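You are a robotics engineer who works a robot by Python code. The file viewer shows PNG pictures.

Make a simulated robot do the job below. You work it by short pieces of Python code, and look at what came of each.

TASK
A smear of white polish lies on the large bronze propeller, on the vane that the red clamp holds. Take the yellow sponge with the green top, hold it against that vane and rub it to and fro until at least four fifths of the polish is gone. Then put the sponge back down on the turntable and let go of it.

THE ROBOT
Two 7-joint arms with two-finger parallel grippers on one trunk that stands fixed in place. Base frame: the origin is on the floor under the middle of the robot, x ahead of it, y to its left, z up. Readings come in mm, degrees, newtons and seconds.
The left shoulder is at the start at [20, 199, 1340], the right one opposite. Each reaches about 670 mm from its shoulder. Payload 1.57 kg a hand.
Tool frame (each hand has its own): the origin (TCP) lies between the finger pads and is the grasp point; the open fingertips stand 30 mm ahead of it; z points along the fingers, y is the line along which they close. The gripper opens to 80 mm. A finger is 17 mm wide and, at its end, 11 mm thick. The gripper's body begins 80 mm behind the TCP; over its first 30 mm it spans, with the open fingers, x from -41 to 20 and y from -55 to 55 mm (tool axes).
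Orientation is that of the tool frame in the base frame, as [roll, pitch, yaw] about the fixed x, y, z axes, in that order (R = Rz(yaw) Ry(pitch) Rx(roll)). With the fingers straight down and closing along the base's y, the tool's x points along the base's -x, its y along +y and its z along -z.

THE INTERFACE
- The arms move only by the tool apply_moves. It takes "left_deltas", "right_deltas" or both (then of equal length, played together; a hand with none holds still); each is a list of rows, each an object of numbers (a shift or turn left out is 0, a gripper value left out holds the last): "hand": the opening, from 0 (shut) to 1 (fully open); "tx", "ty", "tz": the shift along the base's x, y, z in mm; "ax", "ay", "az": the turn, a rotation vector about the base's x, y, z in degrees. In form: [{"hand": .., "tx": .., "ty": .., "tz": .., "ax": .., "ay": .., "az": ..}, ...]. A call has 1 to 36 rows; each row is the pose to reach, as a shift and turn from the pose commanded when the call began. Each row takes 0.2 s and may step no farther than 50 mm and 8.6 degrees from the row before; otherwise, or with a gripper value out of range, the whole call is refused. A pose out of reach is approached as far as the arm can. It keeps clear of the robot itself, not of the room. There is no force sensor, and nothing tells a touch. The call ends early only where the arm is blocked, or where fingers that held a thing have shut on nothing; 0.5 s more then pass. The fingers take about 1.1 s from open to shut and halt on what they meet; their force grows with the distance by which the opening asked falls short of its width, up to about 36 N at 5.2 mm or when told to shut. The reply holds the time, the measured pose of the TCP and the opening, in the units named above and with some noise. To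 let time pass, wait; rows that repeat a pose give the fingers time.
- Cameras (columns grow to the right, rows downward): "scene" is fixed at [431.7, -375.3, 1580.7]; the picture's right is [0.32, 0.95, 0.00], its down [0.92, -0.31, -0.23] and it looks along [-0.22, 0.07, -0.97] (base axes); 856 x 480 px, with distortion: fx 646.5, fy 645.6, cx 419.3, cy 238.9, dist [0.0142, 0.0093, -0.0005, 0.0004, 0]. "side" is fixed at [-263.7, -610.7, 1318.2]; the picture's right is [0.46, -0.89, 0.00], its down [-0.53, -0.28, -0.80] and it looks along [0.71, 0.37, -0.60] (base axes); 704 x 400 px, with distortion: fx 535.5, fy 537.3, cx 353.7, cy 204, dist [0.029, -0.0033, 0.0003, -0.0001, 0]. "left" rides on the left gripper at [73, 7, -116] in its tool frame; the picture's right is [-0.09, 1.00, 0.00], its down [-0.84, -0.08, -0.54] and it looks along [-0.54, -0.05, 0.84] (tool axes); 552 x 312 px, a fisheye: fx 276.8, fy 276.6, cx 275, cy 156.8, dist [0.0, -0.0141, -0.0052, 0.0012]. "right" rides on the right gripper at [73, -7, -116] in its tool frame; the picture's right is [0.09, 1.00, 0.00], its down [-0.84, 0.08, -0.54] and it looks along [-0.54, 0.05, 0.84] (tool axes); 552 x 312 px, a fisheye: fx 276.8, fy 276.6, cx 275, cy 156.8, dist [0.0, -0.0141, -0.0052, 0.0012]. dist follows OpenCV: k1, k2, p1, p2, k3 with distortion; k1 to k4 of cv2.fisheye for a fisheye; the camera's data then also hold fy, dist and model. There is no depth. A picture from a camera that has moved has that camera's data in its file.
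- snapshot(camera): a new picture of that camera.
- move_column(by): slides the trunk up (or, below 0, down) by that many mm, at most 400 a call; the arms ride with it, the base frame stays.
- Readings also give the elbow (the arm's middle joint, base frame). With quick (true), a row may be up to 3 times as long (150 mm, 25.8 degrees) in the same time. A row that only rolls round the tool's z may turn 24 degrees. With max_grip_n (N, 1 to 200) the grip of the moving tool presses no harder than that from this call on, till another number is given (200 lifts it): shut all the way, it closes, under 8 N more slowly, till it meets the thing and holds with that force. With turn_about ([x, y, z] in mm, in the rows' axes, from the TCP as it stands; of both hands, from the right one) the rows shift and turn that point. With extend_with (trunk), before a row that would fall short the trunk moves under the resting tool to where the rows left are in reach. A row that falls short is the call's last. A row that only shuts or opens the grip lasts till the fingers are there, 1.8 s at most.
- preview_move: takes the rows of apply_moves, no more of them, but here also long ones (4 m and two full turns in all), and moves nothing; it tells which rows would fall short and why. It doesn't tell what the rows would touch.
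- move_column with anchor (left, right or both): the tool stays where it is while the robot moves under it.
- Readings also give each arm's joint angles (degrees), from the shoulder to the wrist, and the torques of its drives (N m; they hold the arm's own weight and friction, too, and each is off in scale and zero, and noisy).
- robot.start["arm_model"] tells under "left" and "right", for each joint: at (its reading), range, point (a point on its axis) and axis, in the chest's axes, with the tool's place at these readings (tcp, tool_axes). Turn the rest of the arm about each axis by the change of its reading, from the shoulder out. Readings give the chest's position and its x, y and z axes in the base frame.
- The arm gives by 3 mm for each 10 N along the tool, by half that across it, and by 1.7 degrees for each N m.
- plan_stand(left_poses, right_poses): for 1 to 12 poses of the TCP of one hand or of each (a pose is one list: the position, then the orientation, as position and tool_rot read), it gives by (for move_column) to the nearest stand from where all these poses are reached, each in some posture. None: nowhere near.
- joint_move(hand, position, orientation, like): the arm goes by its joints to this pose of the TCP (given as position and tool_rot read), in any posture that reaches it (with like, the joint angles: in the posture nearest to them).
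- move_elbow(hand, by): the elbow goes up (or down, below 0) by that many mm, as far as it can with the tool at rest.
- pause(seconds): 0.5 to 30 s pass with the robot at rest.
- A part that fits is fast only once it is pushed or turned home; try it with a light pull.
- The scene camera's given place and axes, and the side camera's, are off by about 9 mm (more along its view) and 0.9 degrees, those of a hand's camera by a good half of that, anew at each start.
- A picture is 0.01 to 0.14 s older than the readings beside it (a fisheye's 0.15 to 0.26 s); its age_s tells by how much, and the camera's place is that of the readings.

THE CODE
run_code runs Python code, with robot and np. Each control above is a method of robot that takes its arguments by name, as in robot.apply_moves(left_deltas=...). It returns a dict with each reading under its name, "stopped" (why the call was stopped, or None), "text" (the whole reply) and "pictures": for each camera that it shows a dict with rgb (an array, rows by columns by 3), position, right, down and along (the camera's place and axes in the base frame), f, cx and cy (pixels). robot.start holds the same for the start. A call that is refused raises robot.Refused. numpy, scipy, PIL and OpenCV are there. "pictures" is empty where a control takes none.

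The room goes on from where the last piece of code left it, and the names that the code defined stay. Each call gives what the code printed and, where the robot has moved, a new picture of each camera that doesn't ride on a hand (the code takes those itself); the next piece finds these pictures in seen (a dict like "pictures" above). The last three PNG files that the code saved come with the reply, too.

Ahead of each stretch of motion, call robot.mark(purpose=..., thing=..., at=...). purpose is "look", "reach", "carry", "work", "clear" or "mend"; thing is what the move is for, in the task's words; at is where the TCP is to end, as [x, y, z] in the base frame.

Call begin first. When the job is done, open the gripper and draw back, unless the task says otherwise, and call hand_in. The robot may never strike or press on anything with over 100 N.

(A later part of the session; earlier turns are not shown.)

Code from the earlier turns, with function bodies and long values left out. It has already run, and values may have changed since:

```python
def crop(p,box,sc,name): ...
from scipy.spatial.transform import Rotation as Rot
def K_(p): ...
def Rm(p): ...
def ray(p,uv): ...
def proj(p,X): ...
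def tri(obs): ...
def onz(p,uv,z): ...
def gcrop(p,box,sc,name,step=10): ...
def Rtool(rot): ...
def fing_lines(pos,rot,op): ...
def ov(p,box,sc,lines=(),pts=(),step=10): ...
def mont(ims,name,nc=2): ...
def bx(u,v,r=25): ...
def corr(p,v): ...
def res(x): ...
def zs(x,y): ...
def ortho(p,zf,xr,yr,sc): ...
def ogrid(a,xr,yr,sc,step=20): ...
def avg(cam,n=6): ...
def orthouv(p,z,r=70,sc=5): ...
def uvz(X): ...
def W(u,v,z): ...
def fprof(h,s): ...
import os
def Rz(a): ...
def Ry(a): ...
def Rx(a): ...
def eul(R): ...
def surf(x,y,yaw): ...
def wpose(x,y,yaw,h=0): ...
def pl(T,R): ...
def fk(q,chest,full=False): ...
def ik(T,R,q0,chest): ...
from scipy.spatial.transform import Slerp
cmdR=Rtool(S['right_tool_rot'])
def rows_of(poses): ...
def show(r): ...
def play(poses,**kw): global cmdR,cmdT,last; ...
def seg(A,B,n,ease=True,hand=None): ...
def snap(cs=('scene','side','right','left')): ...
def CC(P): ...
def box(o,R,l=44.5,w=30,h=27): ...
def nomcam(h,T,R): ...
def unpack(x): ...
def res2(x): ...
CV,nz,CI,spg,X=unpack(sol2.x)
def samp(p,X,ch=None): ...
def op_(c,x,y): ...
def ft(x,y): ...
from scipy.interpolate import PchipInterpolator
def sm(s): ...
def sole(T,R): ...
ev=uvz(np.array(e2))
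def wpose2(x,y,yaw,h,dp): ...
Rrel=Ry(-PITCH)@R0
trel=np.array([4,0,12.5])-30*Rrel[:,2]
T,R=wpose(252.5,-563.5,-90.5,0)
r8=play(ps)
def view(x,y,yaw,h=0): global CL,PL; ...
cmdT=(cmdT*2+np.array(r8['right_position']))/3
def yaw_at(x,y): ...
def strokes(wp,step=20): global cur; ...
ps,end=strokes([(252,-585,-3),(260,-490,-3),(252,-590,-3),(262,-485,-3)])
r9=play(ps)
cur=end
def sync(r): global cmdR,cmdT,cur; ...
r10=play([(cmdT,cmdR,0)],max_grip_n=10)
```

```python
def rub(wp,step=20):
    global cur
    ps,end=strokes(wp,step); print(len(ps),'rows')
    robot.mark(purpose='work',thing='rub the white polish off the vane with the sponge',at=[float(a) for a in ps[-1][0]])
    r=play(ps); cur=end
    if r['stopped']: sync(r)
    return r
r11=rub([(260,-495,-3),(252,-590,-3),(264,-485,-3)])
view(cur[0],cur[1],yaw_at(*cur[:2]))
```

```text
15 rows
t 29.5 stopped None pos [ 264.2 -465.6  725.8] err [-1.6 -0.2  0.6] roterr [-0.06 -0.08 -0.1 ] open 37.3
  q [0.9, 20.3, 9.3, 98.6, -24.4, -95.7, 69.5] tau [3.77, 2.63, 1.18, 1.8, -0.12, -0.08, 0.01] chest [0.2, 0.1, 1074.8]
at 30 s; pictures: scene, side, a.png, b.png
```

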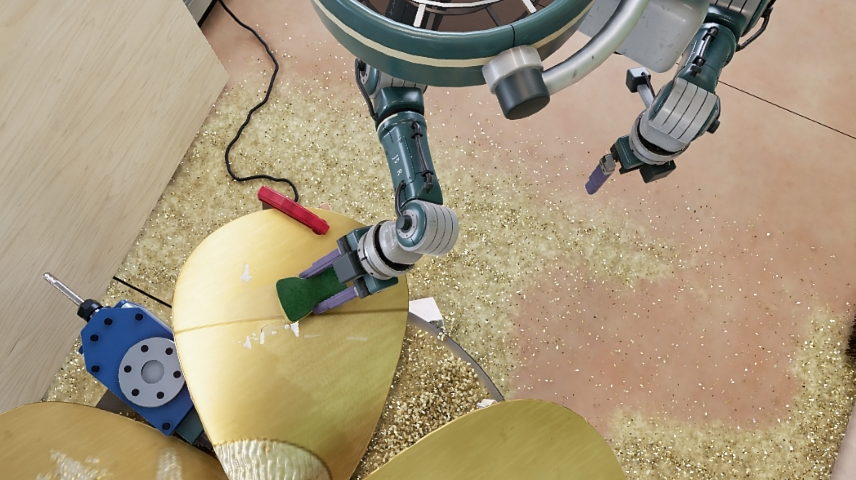

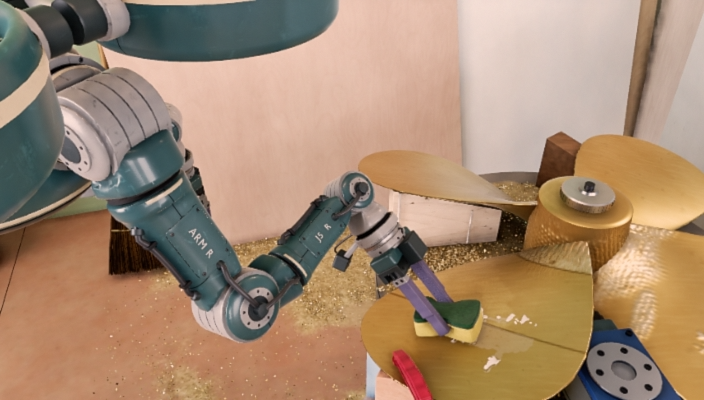

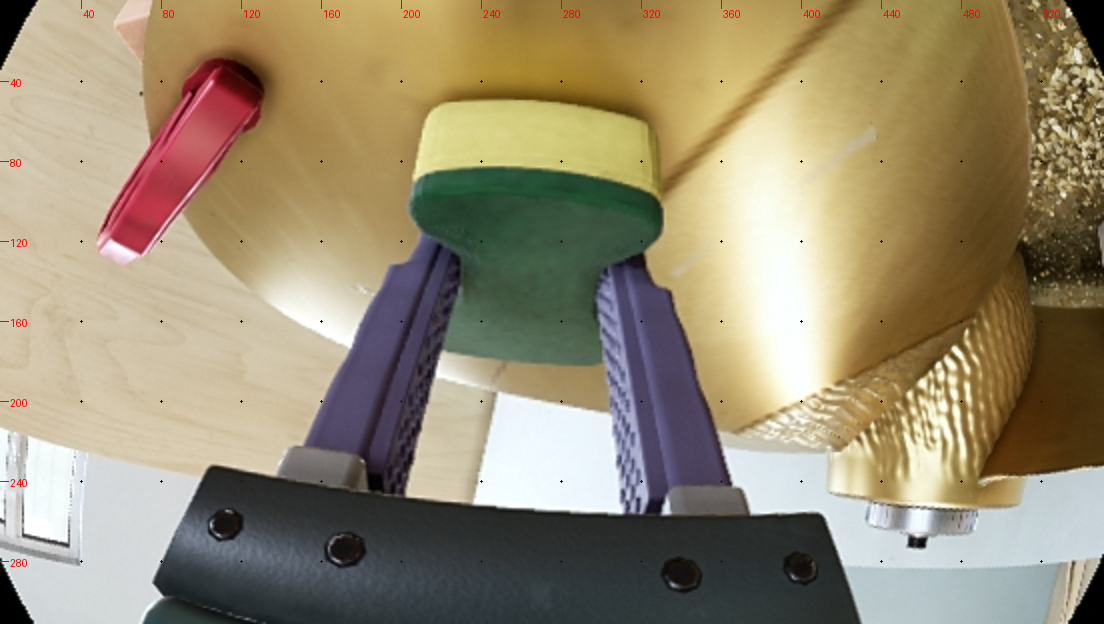

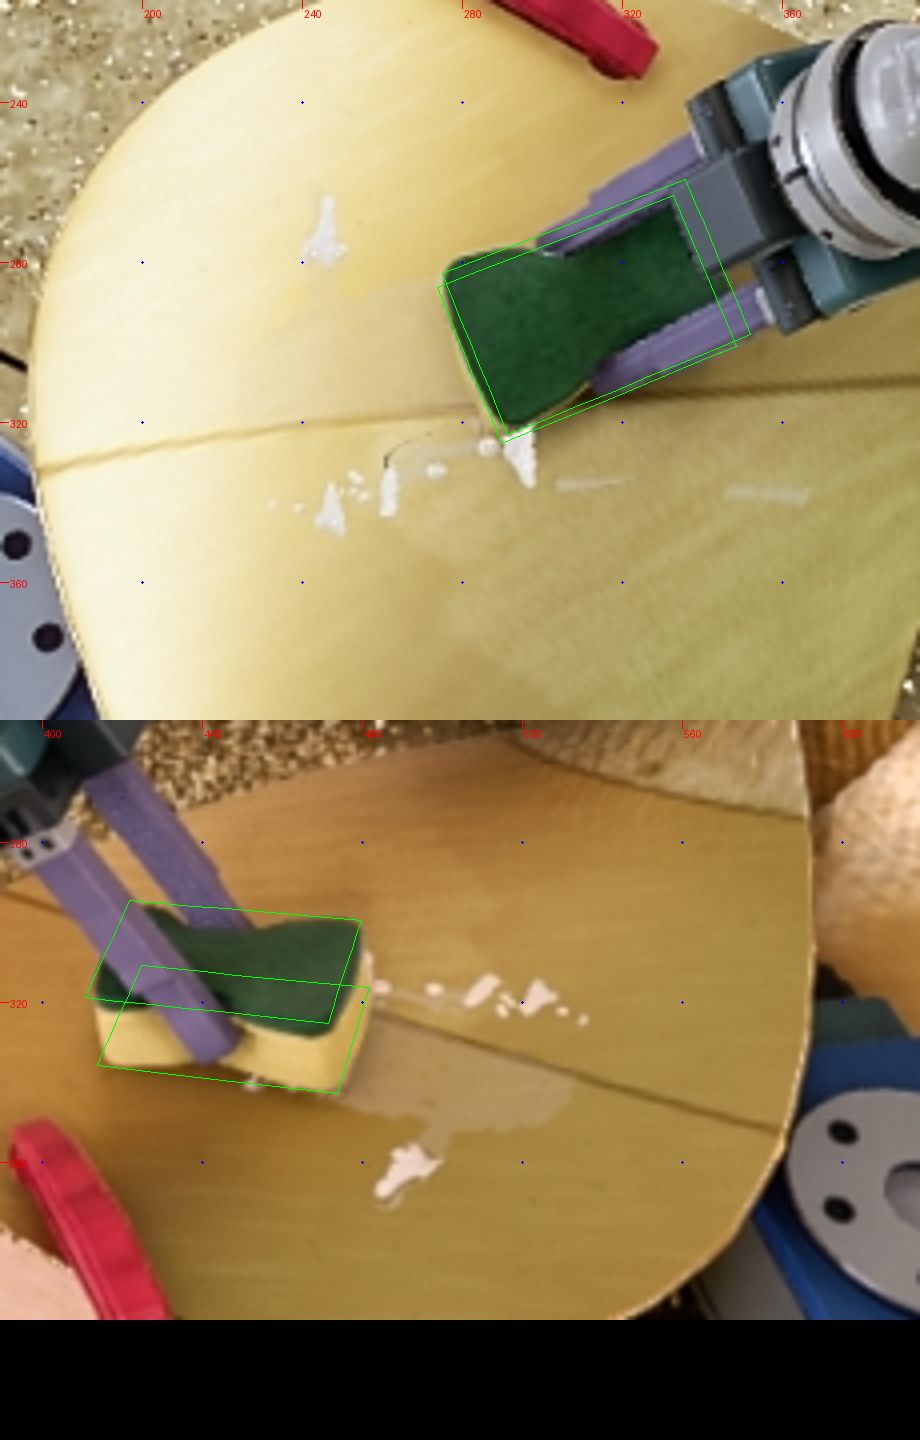

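```python
H=-4
r=rub([(238,-590,H),(222,-535,H),(218,-588,H),(220,-535,H),(228,-590,H),(248,-500,H),(255,-595,H),(268,-485,H)])
if not r['stopped']:
    r=rub([(275,-598,H),(292,-490,H),(298,-598,H),(305,-490,H),(300,-598,H),(318,-480,H)])
view(cur[0],cur[1],yaw_at(*cur[:2]))
```

```text
34 rows
t 36.7 stopped None pos [ 270.3 -466.2  724.6] err [ 0.6 -0.6  0.8] roterr [-0.16 -0.14  0.31] open 37.6
  q [2.1, 20.7, 8.5, 96.8, -24.3, -95.0, 69.9] tau [2.69, 1.88, 0.82, 1.76, 0.33, -0.24, 0.03] chest [0.3, -0.1, 1074.4]
36 rows
t 44.2 stopped None pos [ 319.1 -460.7  718.4] err [-0.9 -1.1  1.4] roterr [-0.29 -0.28 -0.04] open 37.6
  q [14.7, 18.8, 2.7, 80.3, -29.3, -91.5, 73.2] tau [4.18, 1.86, 0.8, 2.09, -0.03, -0.2, 0.03] chest [-0.7, -0.7, 1073.2]
at 44 s; pictures: scene, side, a.png, b.png
```

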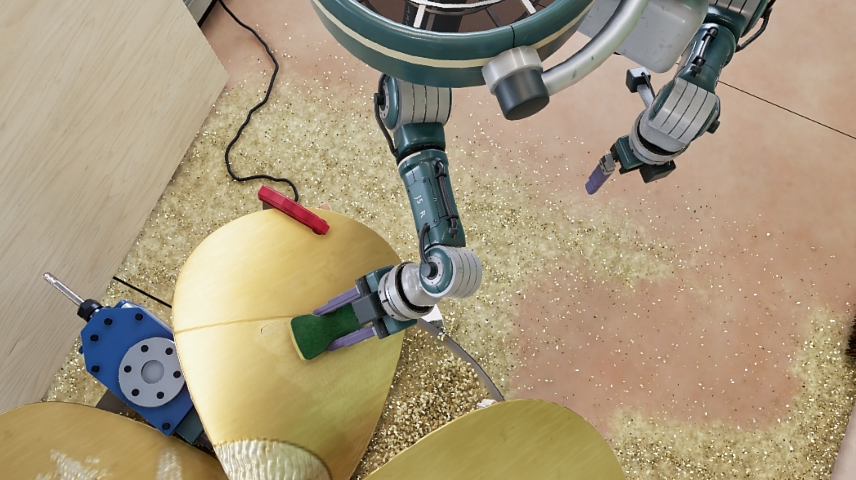

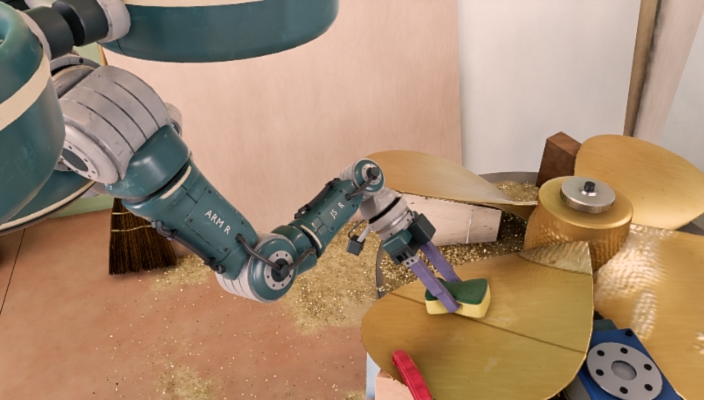

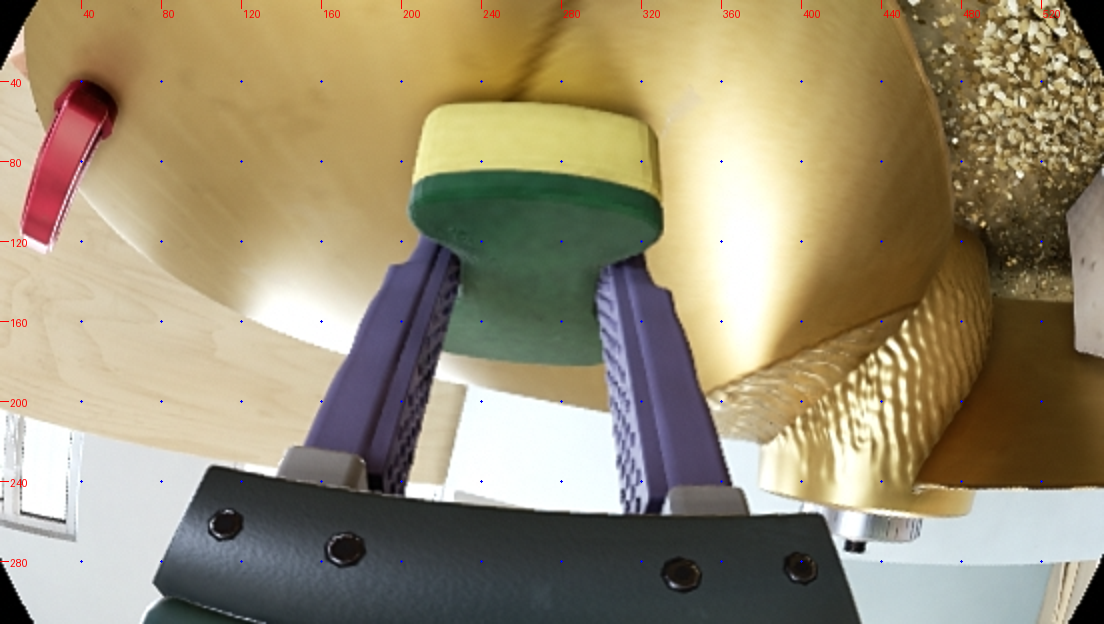

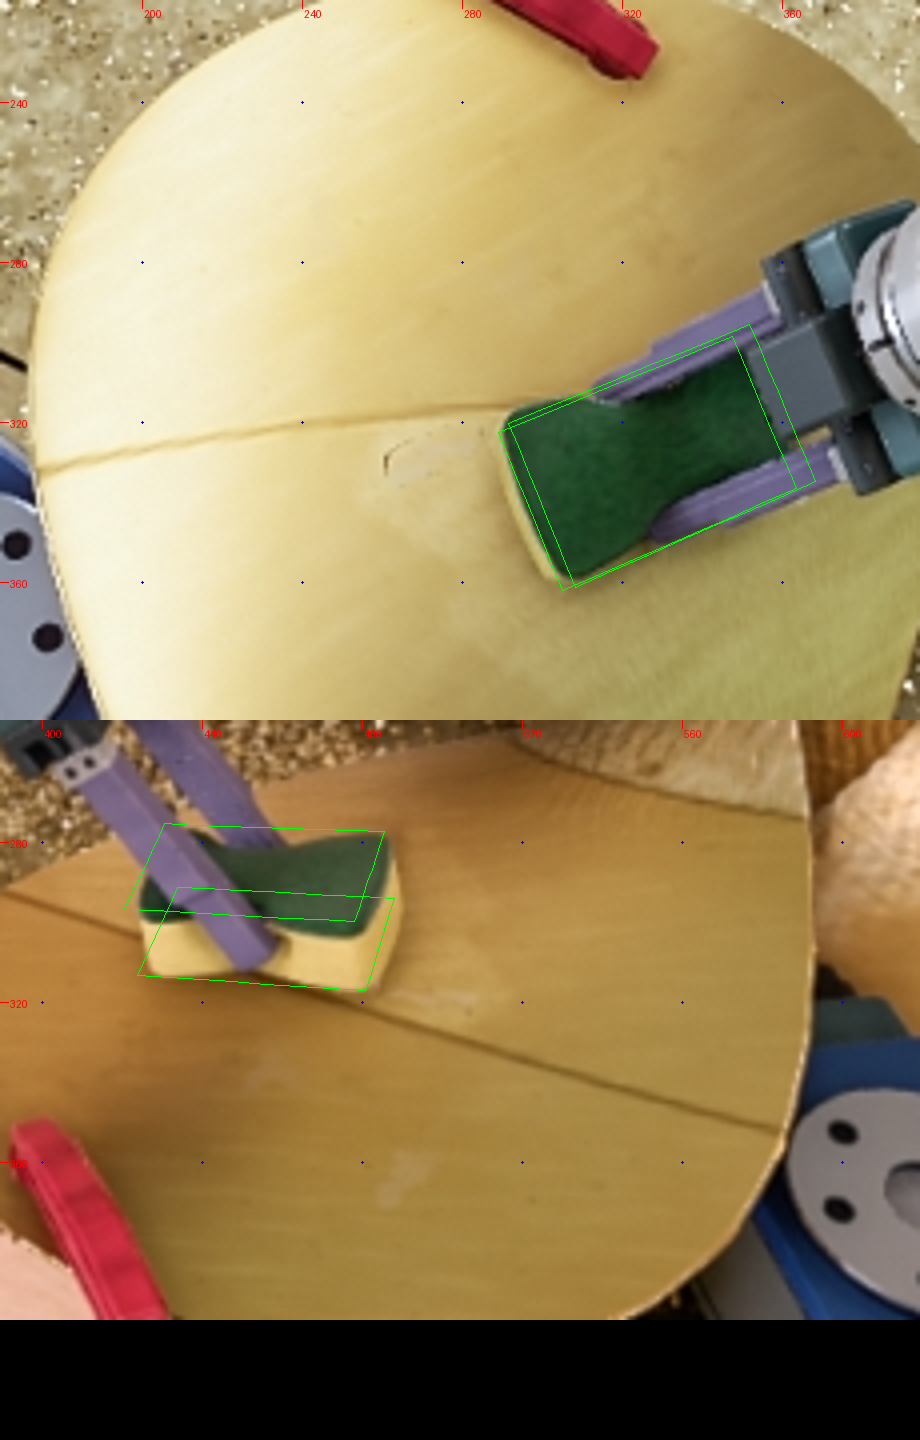

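```python
r=rub([(296,-560,H),(248,-495,H),(214,-578,H),(214,-535,H),(214,-578,H),(246,-492,H),(294,-562,H)])
if not r['stopped']:
    r=rub([(310,-500,H),(298,-560,H),(338,-438,H),(322,-510,H),(338,-435,H),(328,-490,H),(336,-435,H)])
view(cur[0],cur[1],yaw_at(*cur[:2]))
xr,yr=(170,390),(-670,-390)
mont([ogrid(ortho(p,zs,xr,yr,2),xr,yr,2) for p in (CI['scene'],CI['side'],CL['scene'],CL['side'])],'c.png')
```

```text
31 rows
t 50.9 stopped None pos [ 294.2 -542.1  743.9] err [-0.2 -0.3  0.9] roterr [ 0.07  0.2  -0.26] open 37.6
  q [11.7, 27.9, 14.0, 80.9, -20.5, -85.5, 70.5] tau [3.95, 5.37, 1.93, 2.08, -0.44, 0.47, -0.03] chest [-0.5, 0.5, 1074.5]
29 rows
t 57.1 stopped None pos [ 341.1 -413.3  704.1] err [2.  1.3 3.2] roterr [-0.39  0.11  0.02] open 37.5
  q [20.4, 13.0, -3.5, 71.6, -33.6, -92.8, 75.6] tau [5.1, 1.26, 0.75, 2.24, -0.26, -0.2, -0.05] chest [-0.4, 0.0, 1074.6]
at 57 s; pictures: scene, side, a.png, b.png, c.png
```

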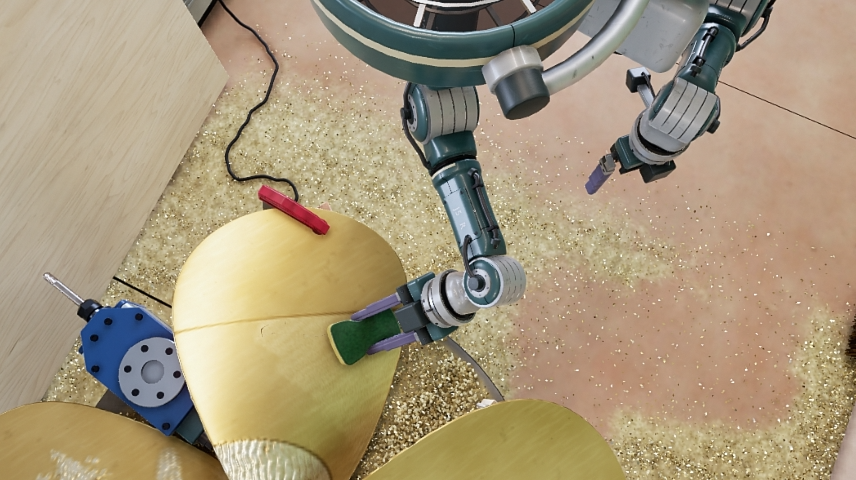

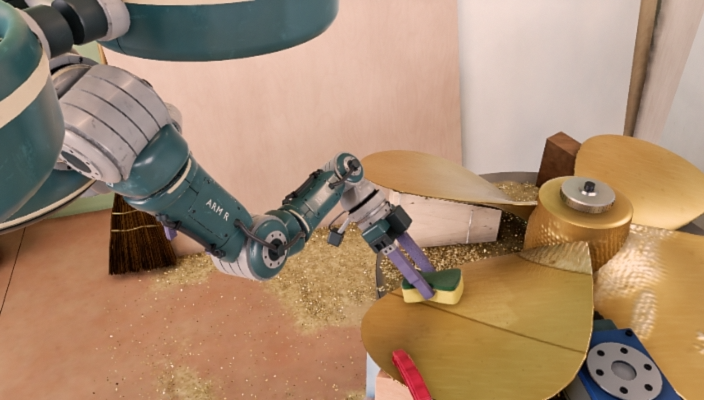

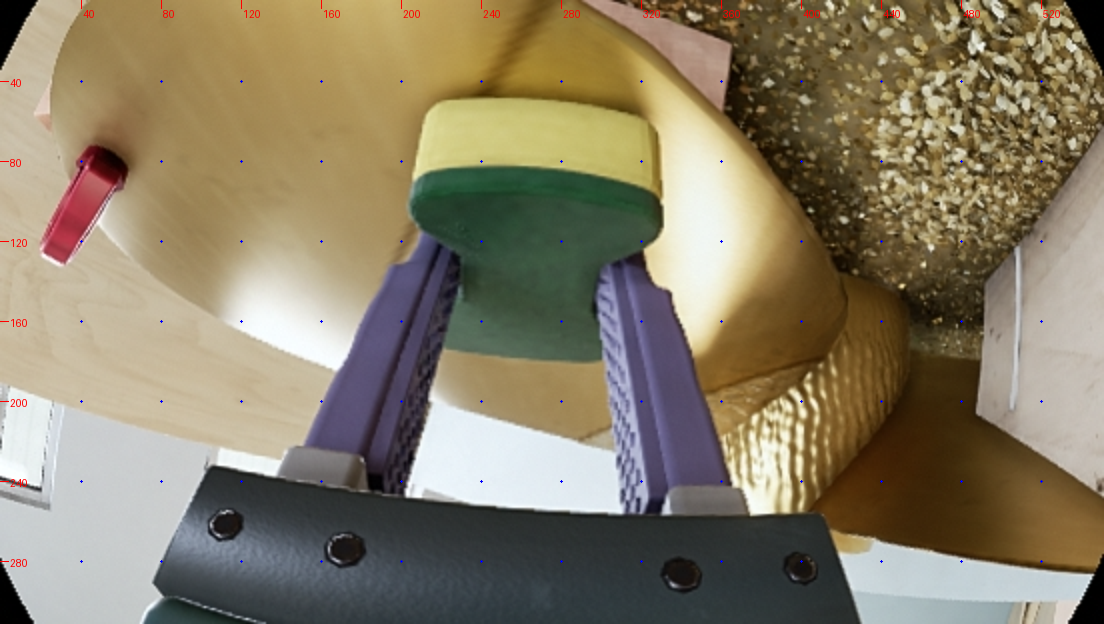

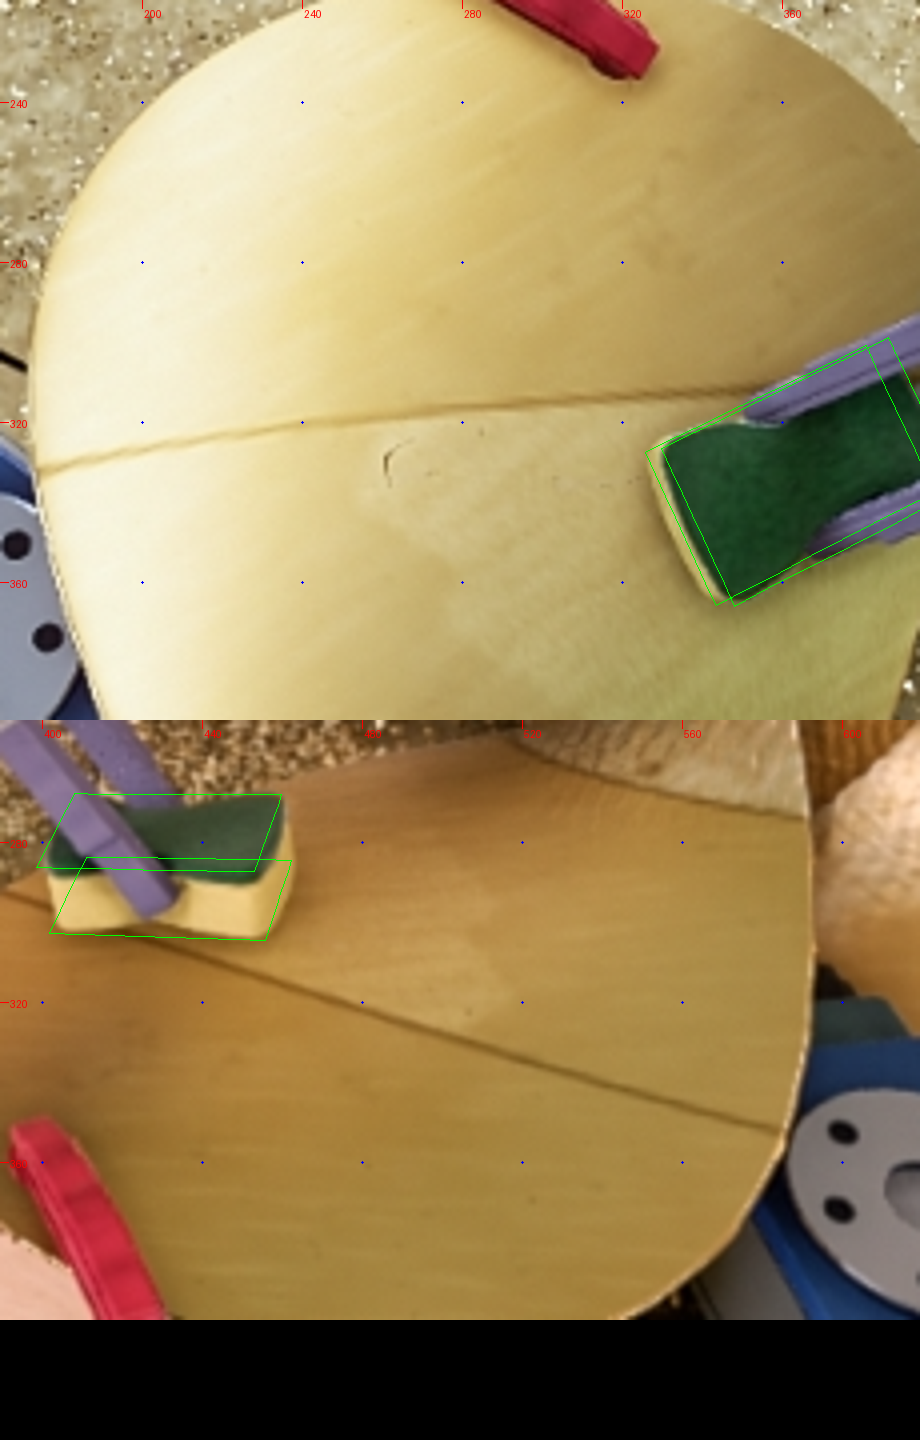

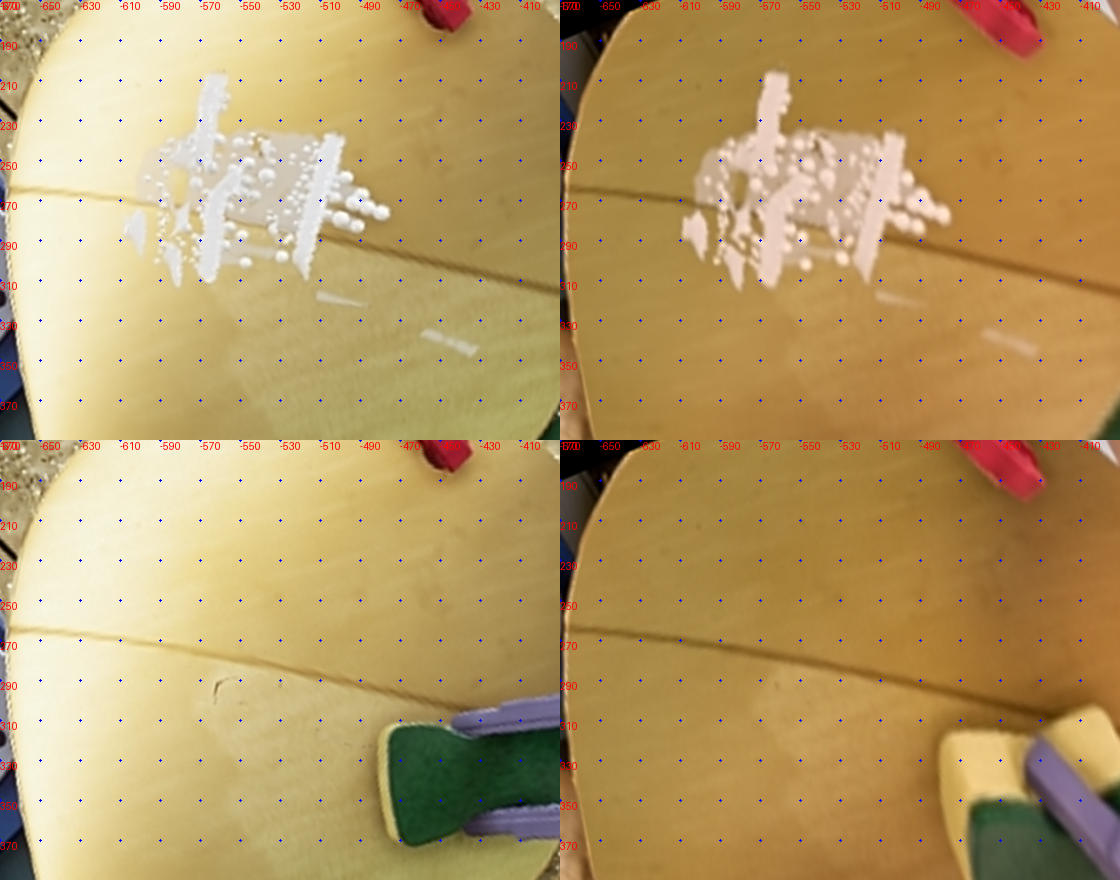

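```python
o0,Rs0=sole(cmdT,cmdR); o1=W(17,26,601.0); Rs1=Rz(-52)
way=np.array([o0,o0+[4,8,19],[380,-385,692],[411,-351,672],[416.5,-351.5,630],o1]); pc=PchipInterpolator([0,2,4.5,7,9.5,13],way); sl=Slerp([0,1],Rot.from_matrix([Rs0,Rs1]))
ps=[];ok=True
for i in range(1,14):
    o=pc(i);Rs=sl(sm((i-1)/7)).as_matrix(); ps.append((o+Rs@trel,Rs@Rrel)); cl=[]
    for a in (-45,0,45):
        for b in (-31,31):
            X=o+Rs@[a,b,0]; q=uvz(X); over=np.interp(q[0],np.r_[-106,ev[:,0]],np.r_[-89,ev[:,1]])-q[1]
            if over>-5: cl.append(round(float(X[2]-zs(X[0],X[1]))))
    print(o.round(),cl)
    if i>1 and cl and min(cl)<6: ok=False
pv=robot.preview_move(right_deltas=rows_of(ps))['text']; print(pv,ok)
if ok and 'every row' in pv:
    robot.mark(purpose='carry',thing='yellow sponge, back onto the turntable',at=[float(a) for a in ps[-1][0]])
    r=play(ps)
    PL=snap();CL=CC(PL); L=box(o1,Rs1,44.2,29.25,31)
    mont([ov(CL['right'],(0,0,552,312),2,step=40),ov(CL['left'],(0,130,184,260),5,L,step=40)],'a.png',1)
    mont([ov(CL['scene'],(320,270,500,420),4,L,step=40),ov(CL['side'],(330,190,510,340),4,L,step=40)],'b.png',2); os.remove('/tmp/t.png')
```

```text
[ 337. -434.  679.] [8, 9, 9, 9, 9, 7]
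[ 339. -428.  686.] [17, 20, 18, 19, 17, 17]
[ 352. -414.  690.] [26, 25, 31, 24, 27]
[ 372. -394.  692.] [37, 35, 32, 42]
[ 387. -377.  691.] [41, 36]
[ 402. -359.  683.] [35]
[ 411. -351.  672.] []
[ 414. -351.  656.] []
[ 416. -351.  637.] []
[ 417. -352.  624.] []
[ 418. -352.  614.] []
[ 418. -353.  606.] []
[ 418. -354.  601.] []
every row is in reach True
t 60.0 stopped None pos [ 411.2 -344.3  638.9] err [-0.4  0.9 -0.6] roterr [-0.  0. -0.] open 37.5
  q [21.0, 12.2, -3.5, 64.4, -11.9, -66.9, 55.9] tau [6.0, 1.67, 0.77, 2.77, -0.37, 0.18, -0.05] chest [0.1, 0.1, 1074.0]
at 61 s; pictures: scene, side, a.png, b.png
```

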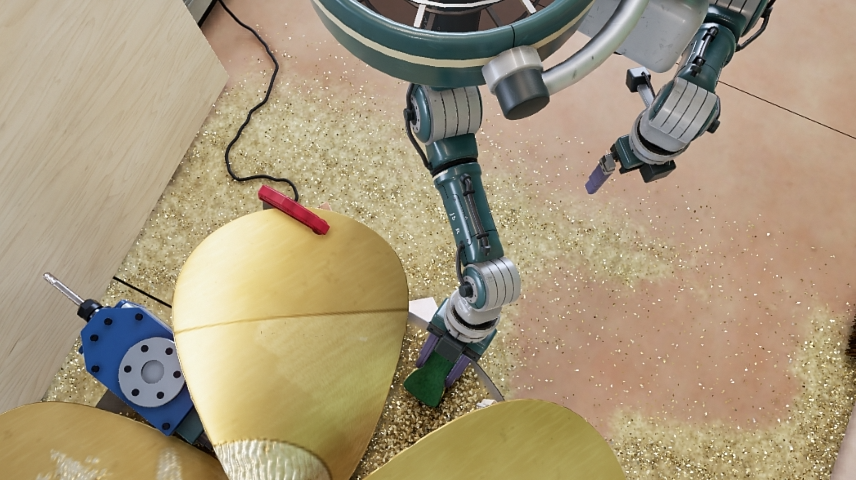

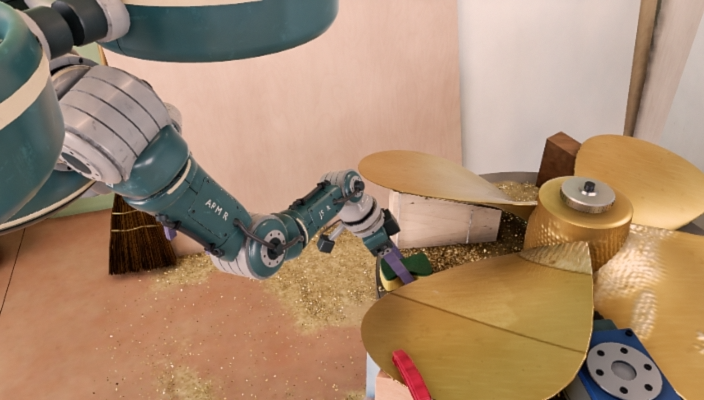

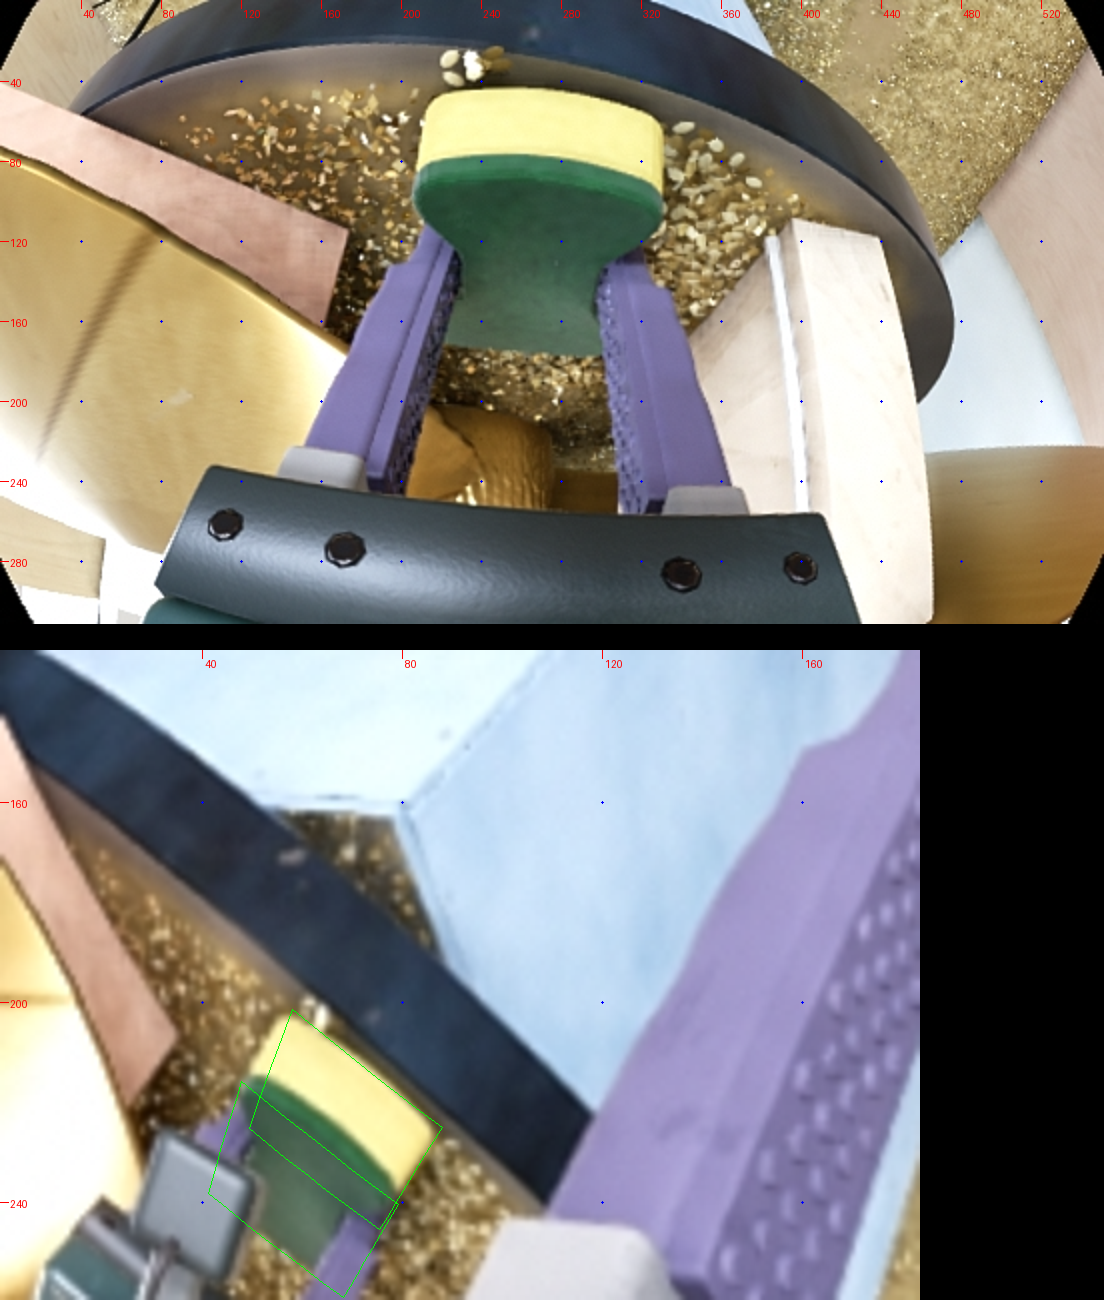

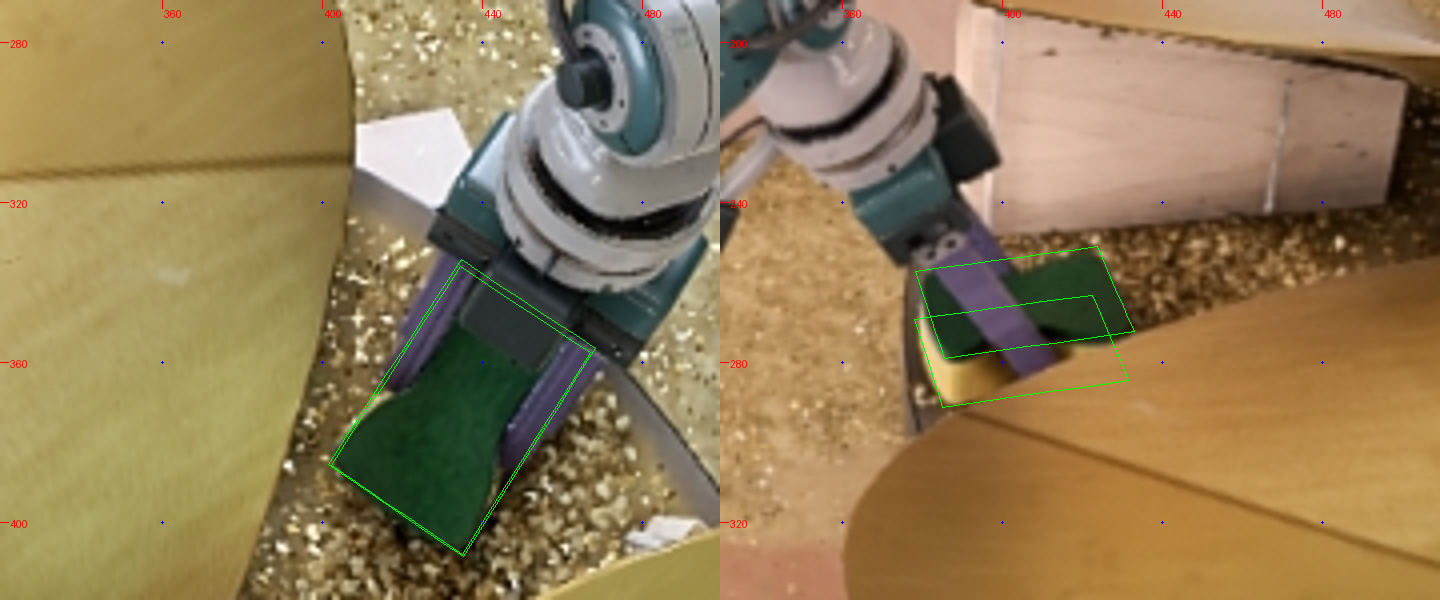

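```python
Te=cmdT-125*cmdR[:,2]
robot.mark(purpose='clear',thing='yellow sponge on the turntable',at=[float(a) for a in Te])
back=seg((cmdT,cmdR),(Te,cmdR),6)
r=play([(cmdT,cmdR,0.9)]+back[:2]+[(a,b,1.0) for a,b,_ in back[2:]])
PL=snap();CL=CC(PL)
mont([ov(CL['right'],(0,0,552,312),2,step=40)],'a.png',1); os.remove('/tmp/t.png')
xr,yr=(195,360),(-635,-420)
def white(p):
    a=ortho(p,zs,xr,yr,2).astype(float); ratio=a[...,2]/a[...,0]; return (ratio>0.52).sum()/4
print('white area mm2 before/after (side camera):',white(CI['side']),white(CL['side']))
mont([ogrid(ortho(p,zs,xr,yr,3),xr,yr,3) for p in (CI['scene'],CI['side'],CL['scene'],CL['side'])],'c.png')
```

```text
t 63.4 stopped None pos [ 371.7 -295.3  746.9] err [-1.4  0.7 -0.8] roterr [-0.  0.  0.] open 79.9
  q [13.4, 10.4, -5.6, 105.1, -13.5, -100.1, 52.3] tau [6.11, 0.66, 0.79, 2.39, -0.51, 0.4, 0.01] chest [0.0, 0.1, 1074.2]
white area mm2 before/after (side camera): 7717.25 0.0
at 64 s; pictures: scene, side, a.png, c.png
```

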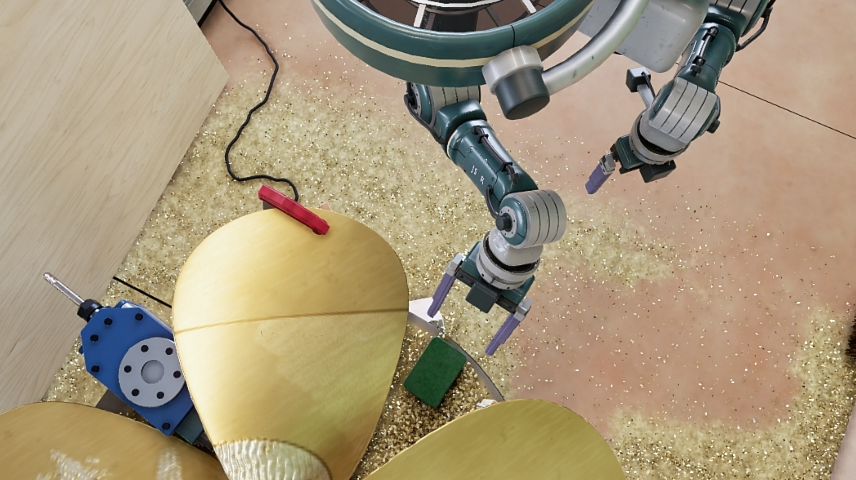

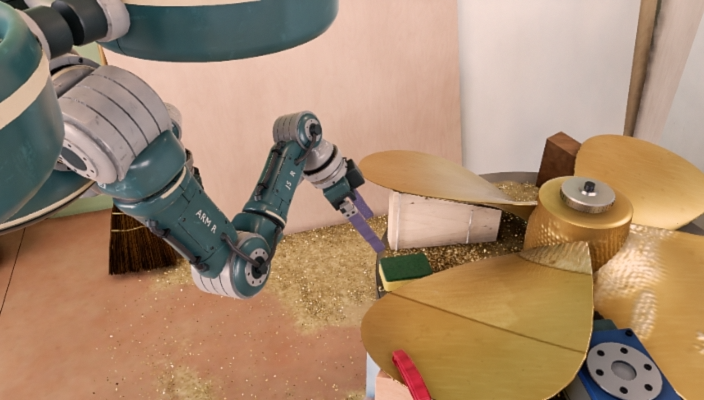

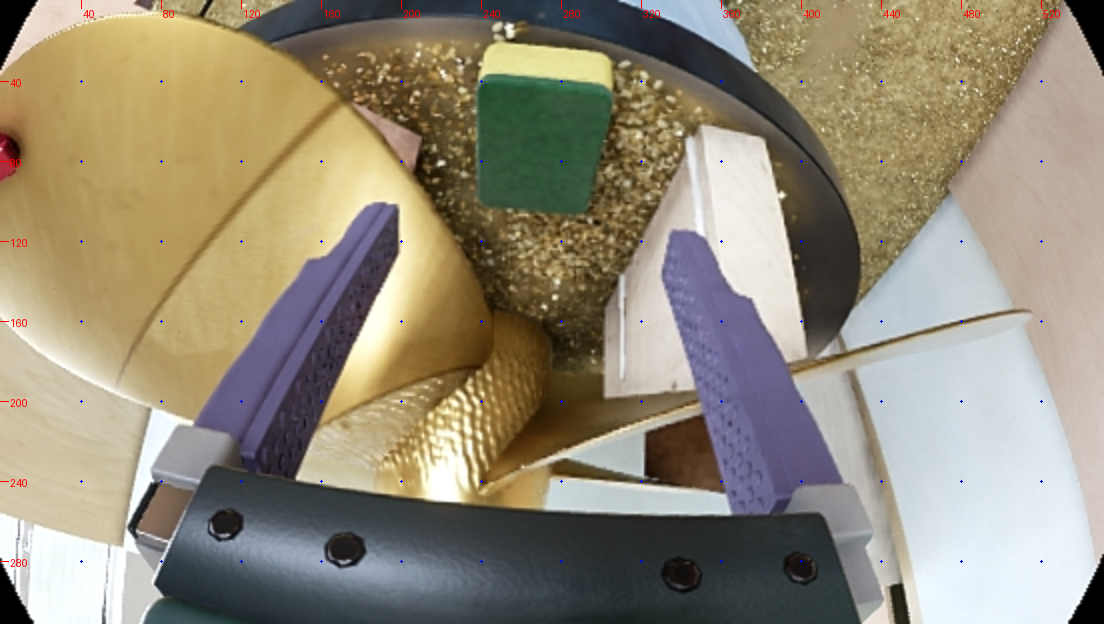

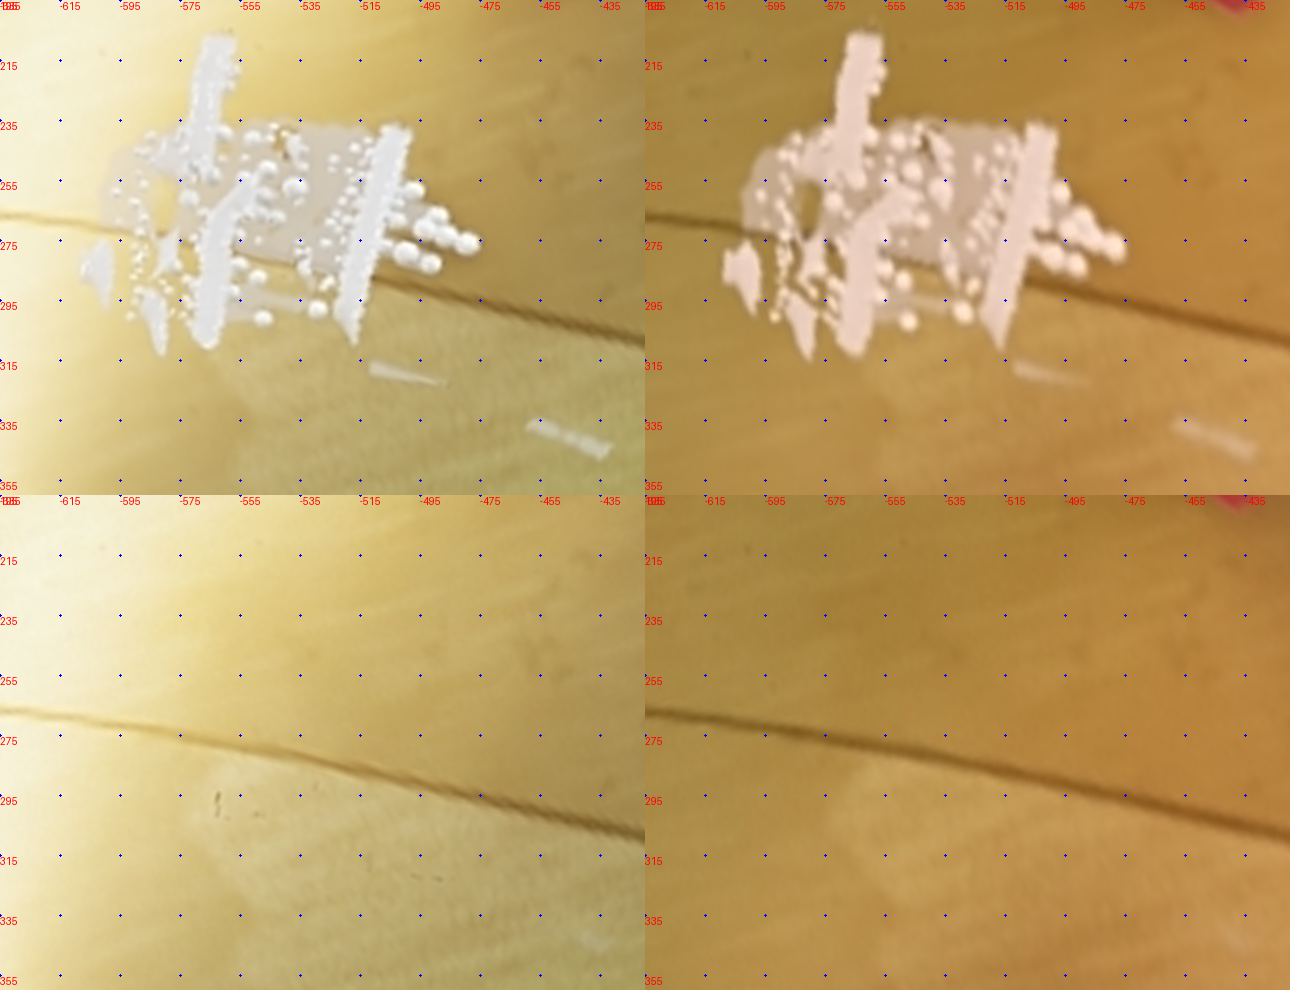

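Request:
hand_in()

```text
Handed in.
```

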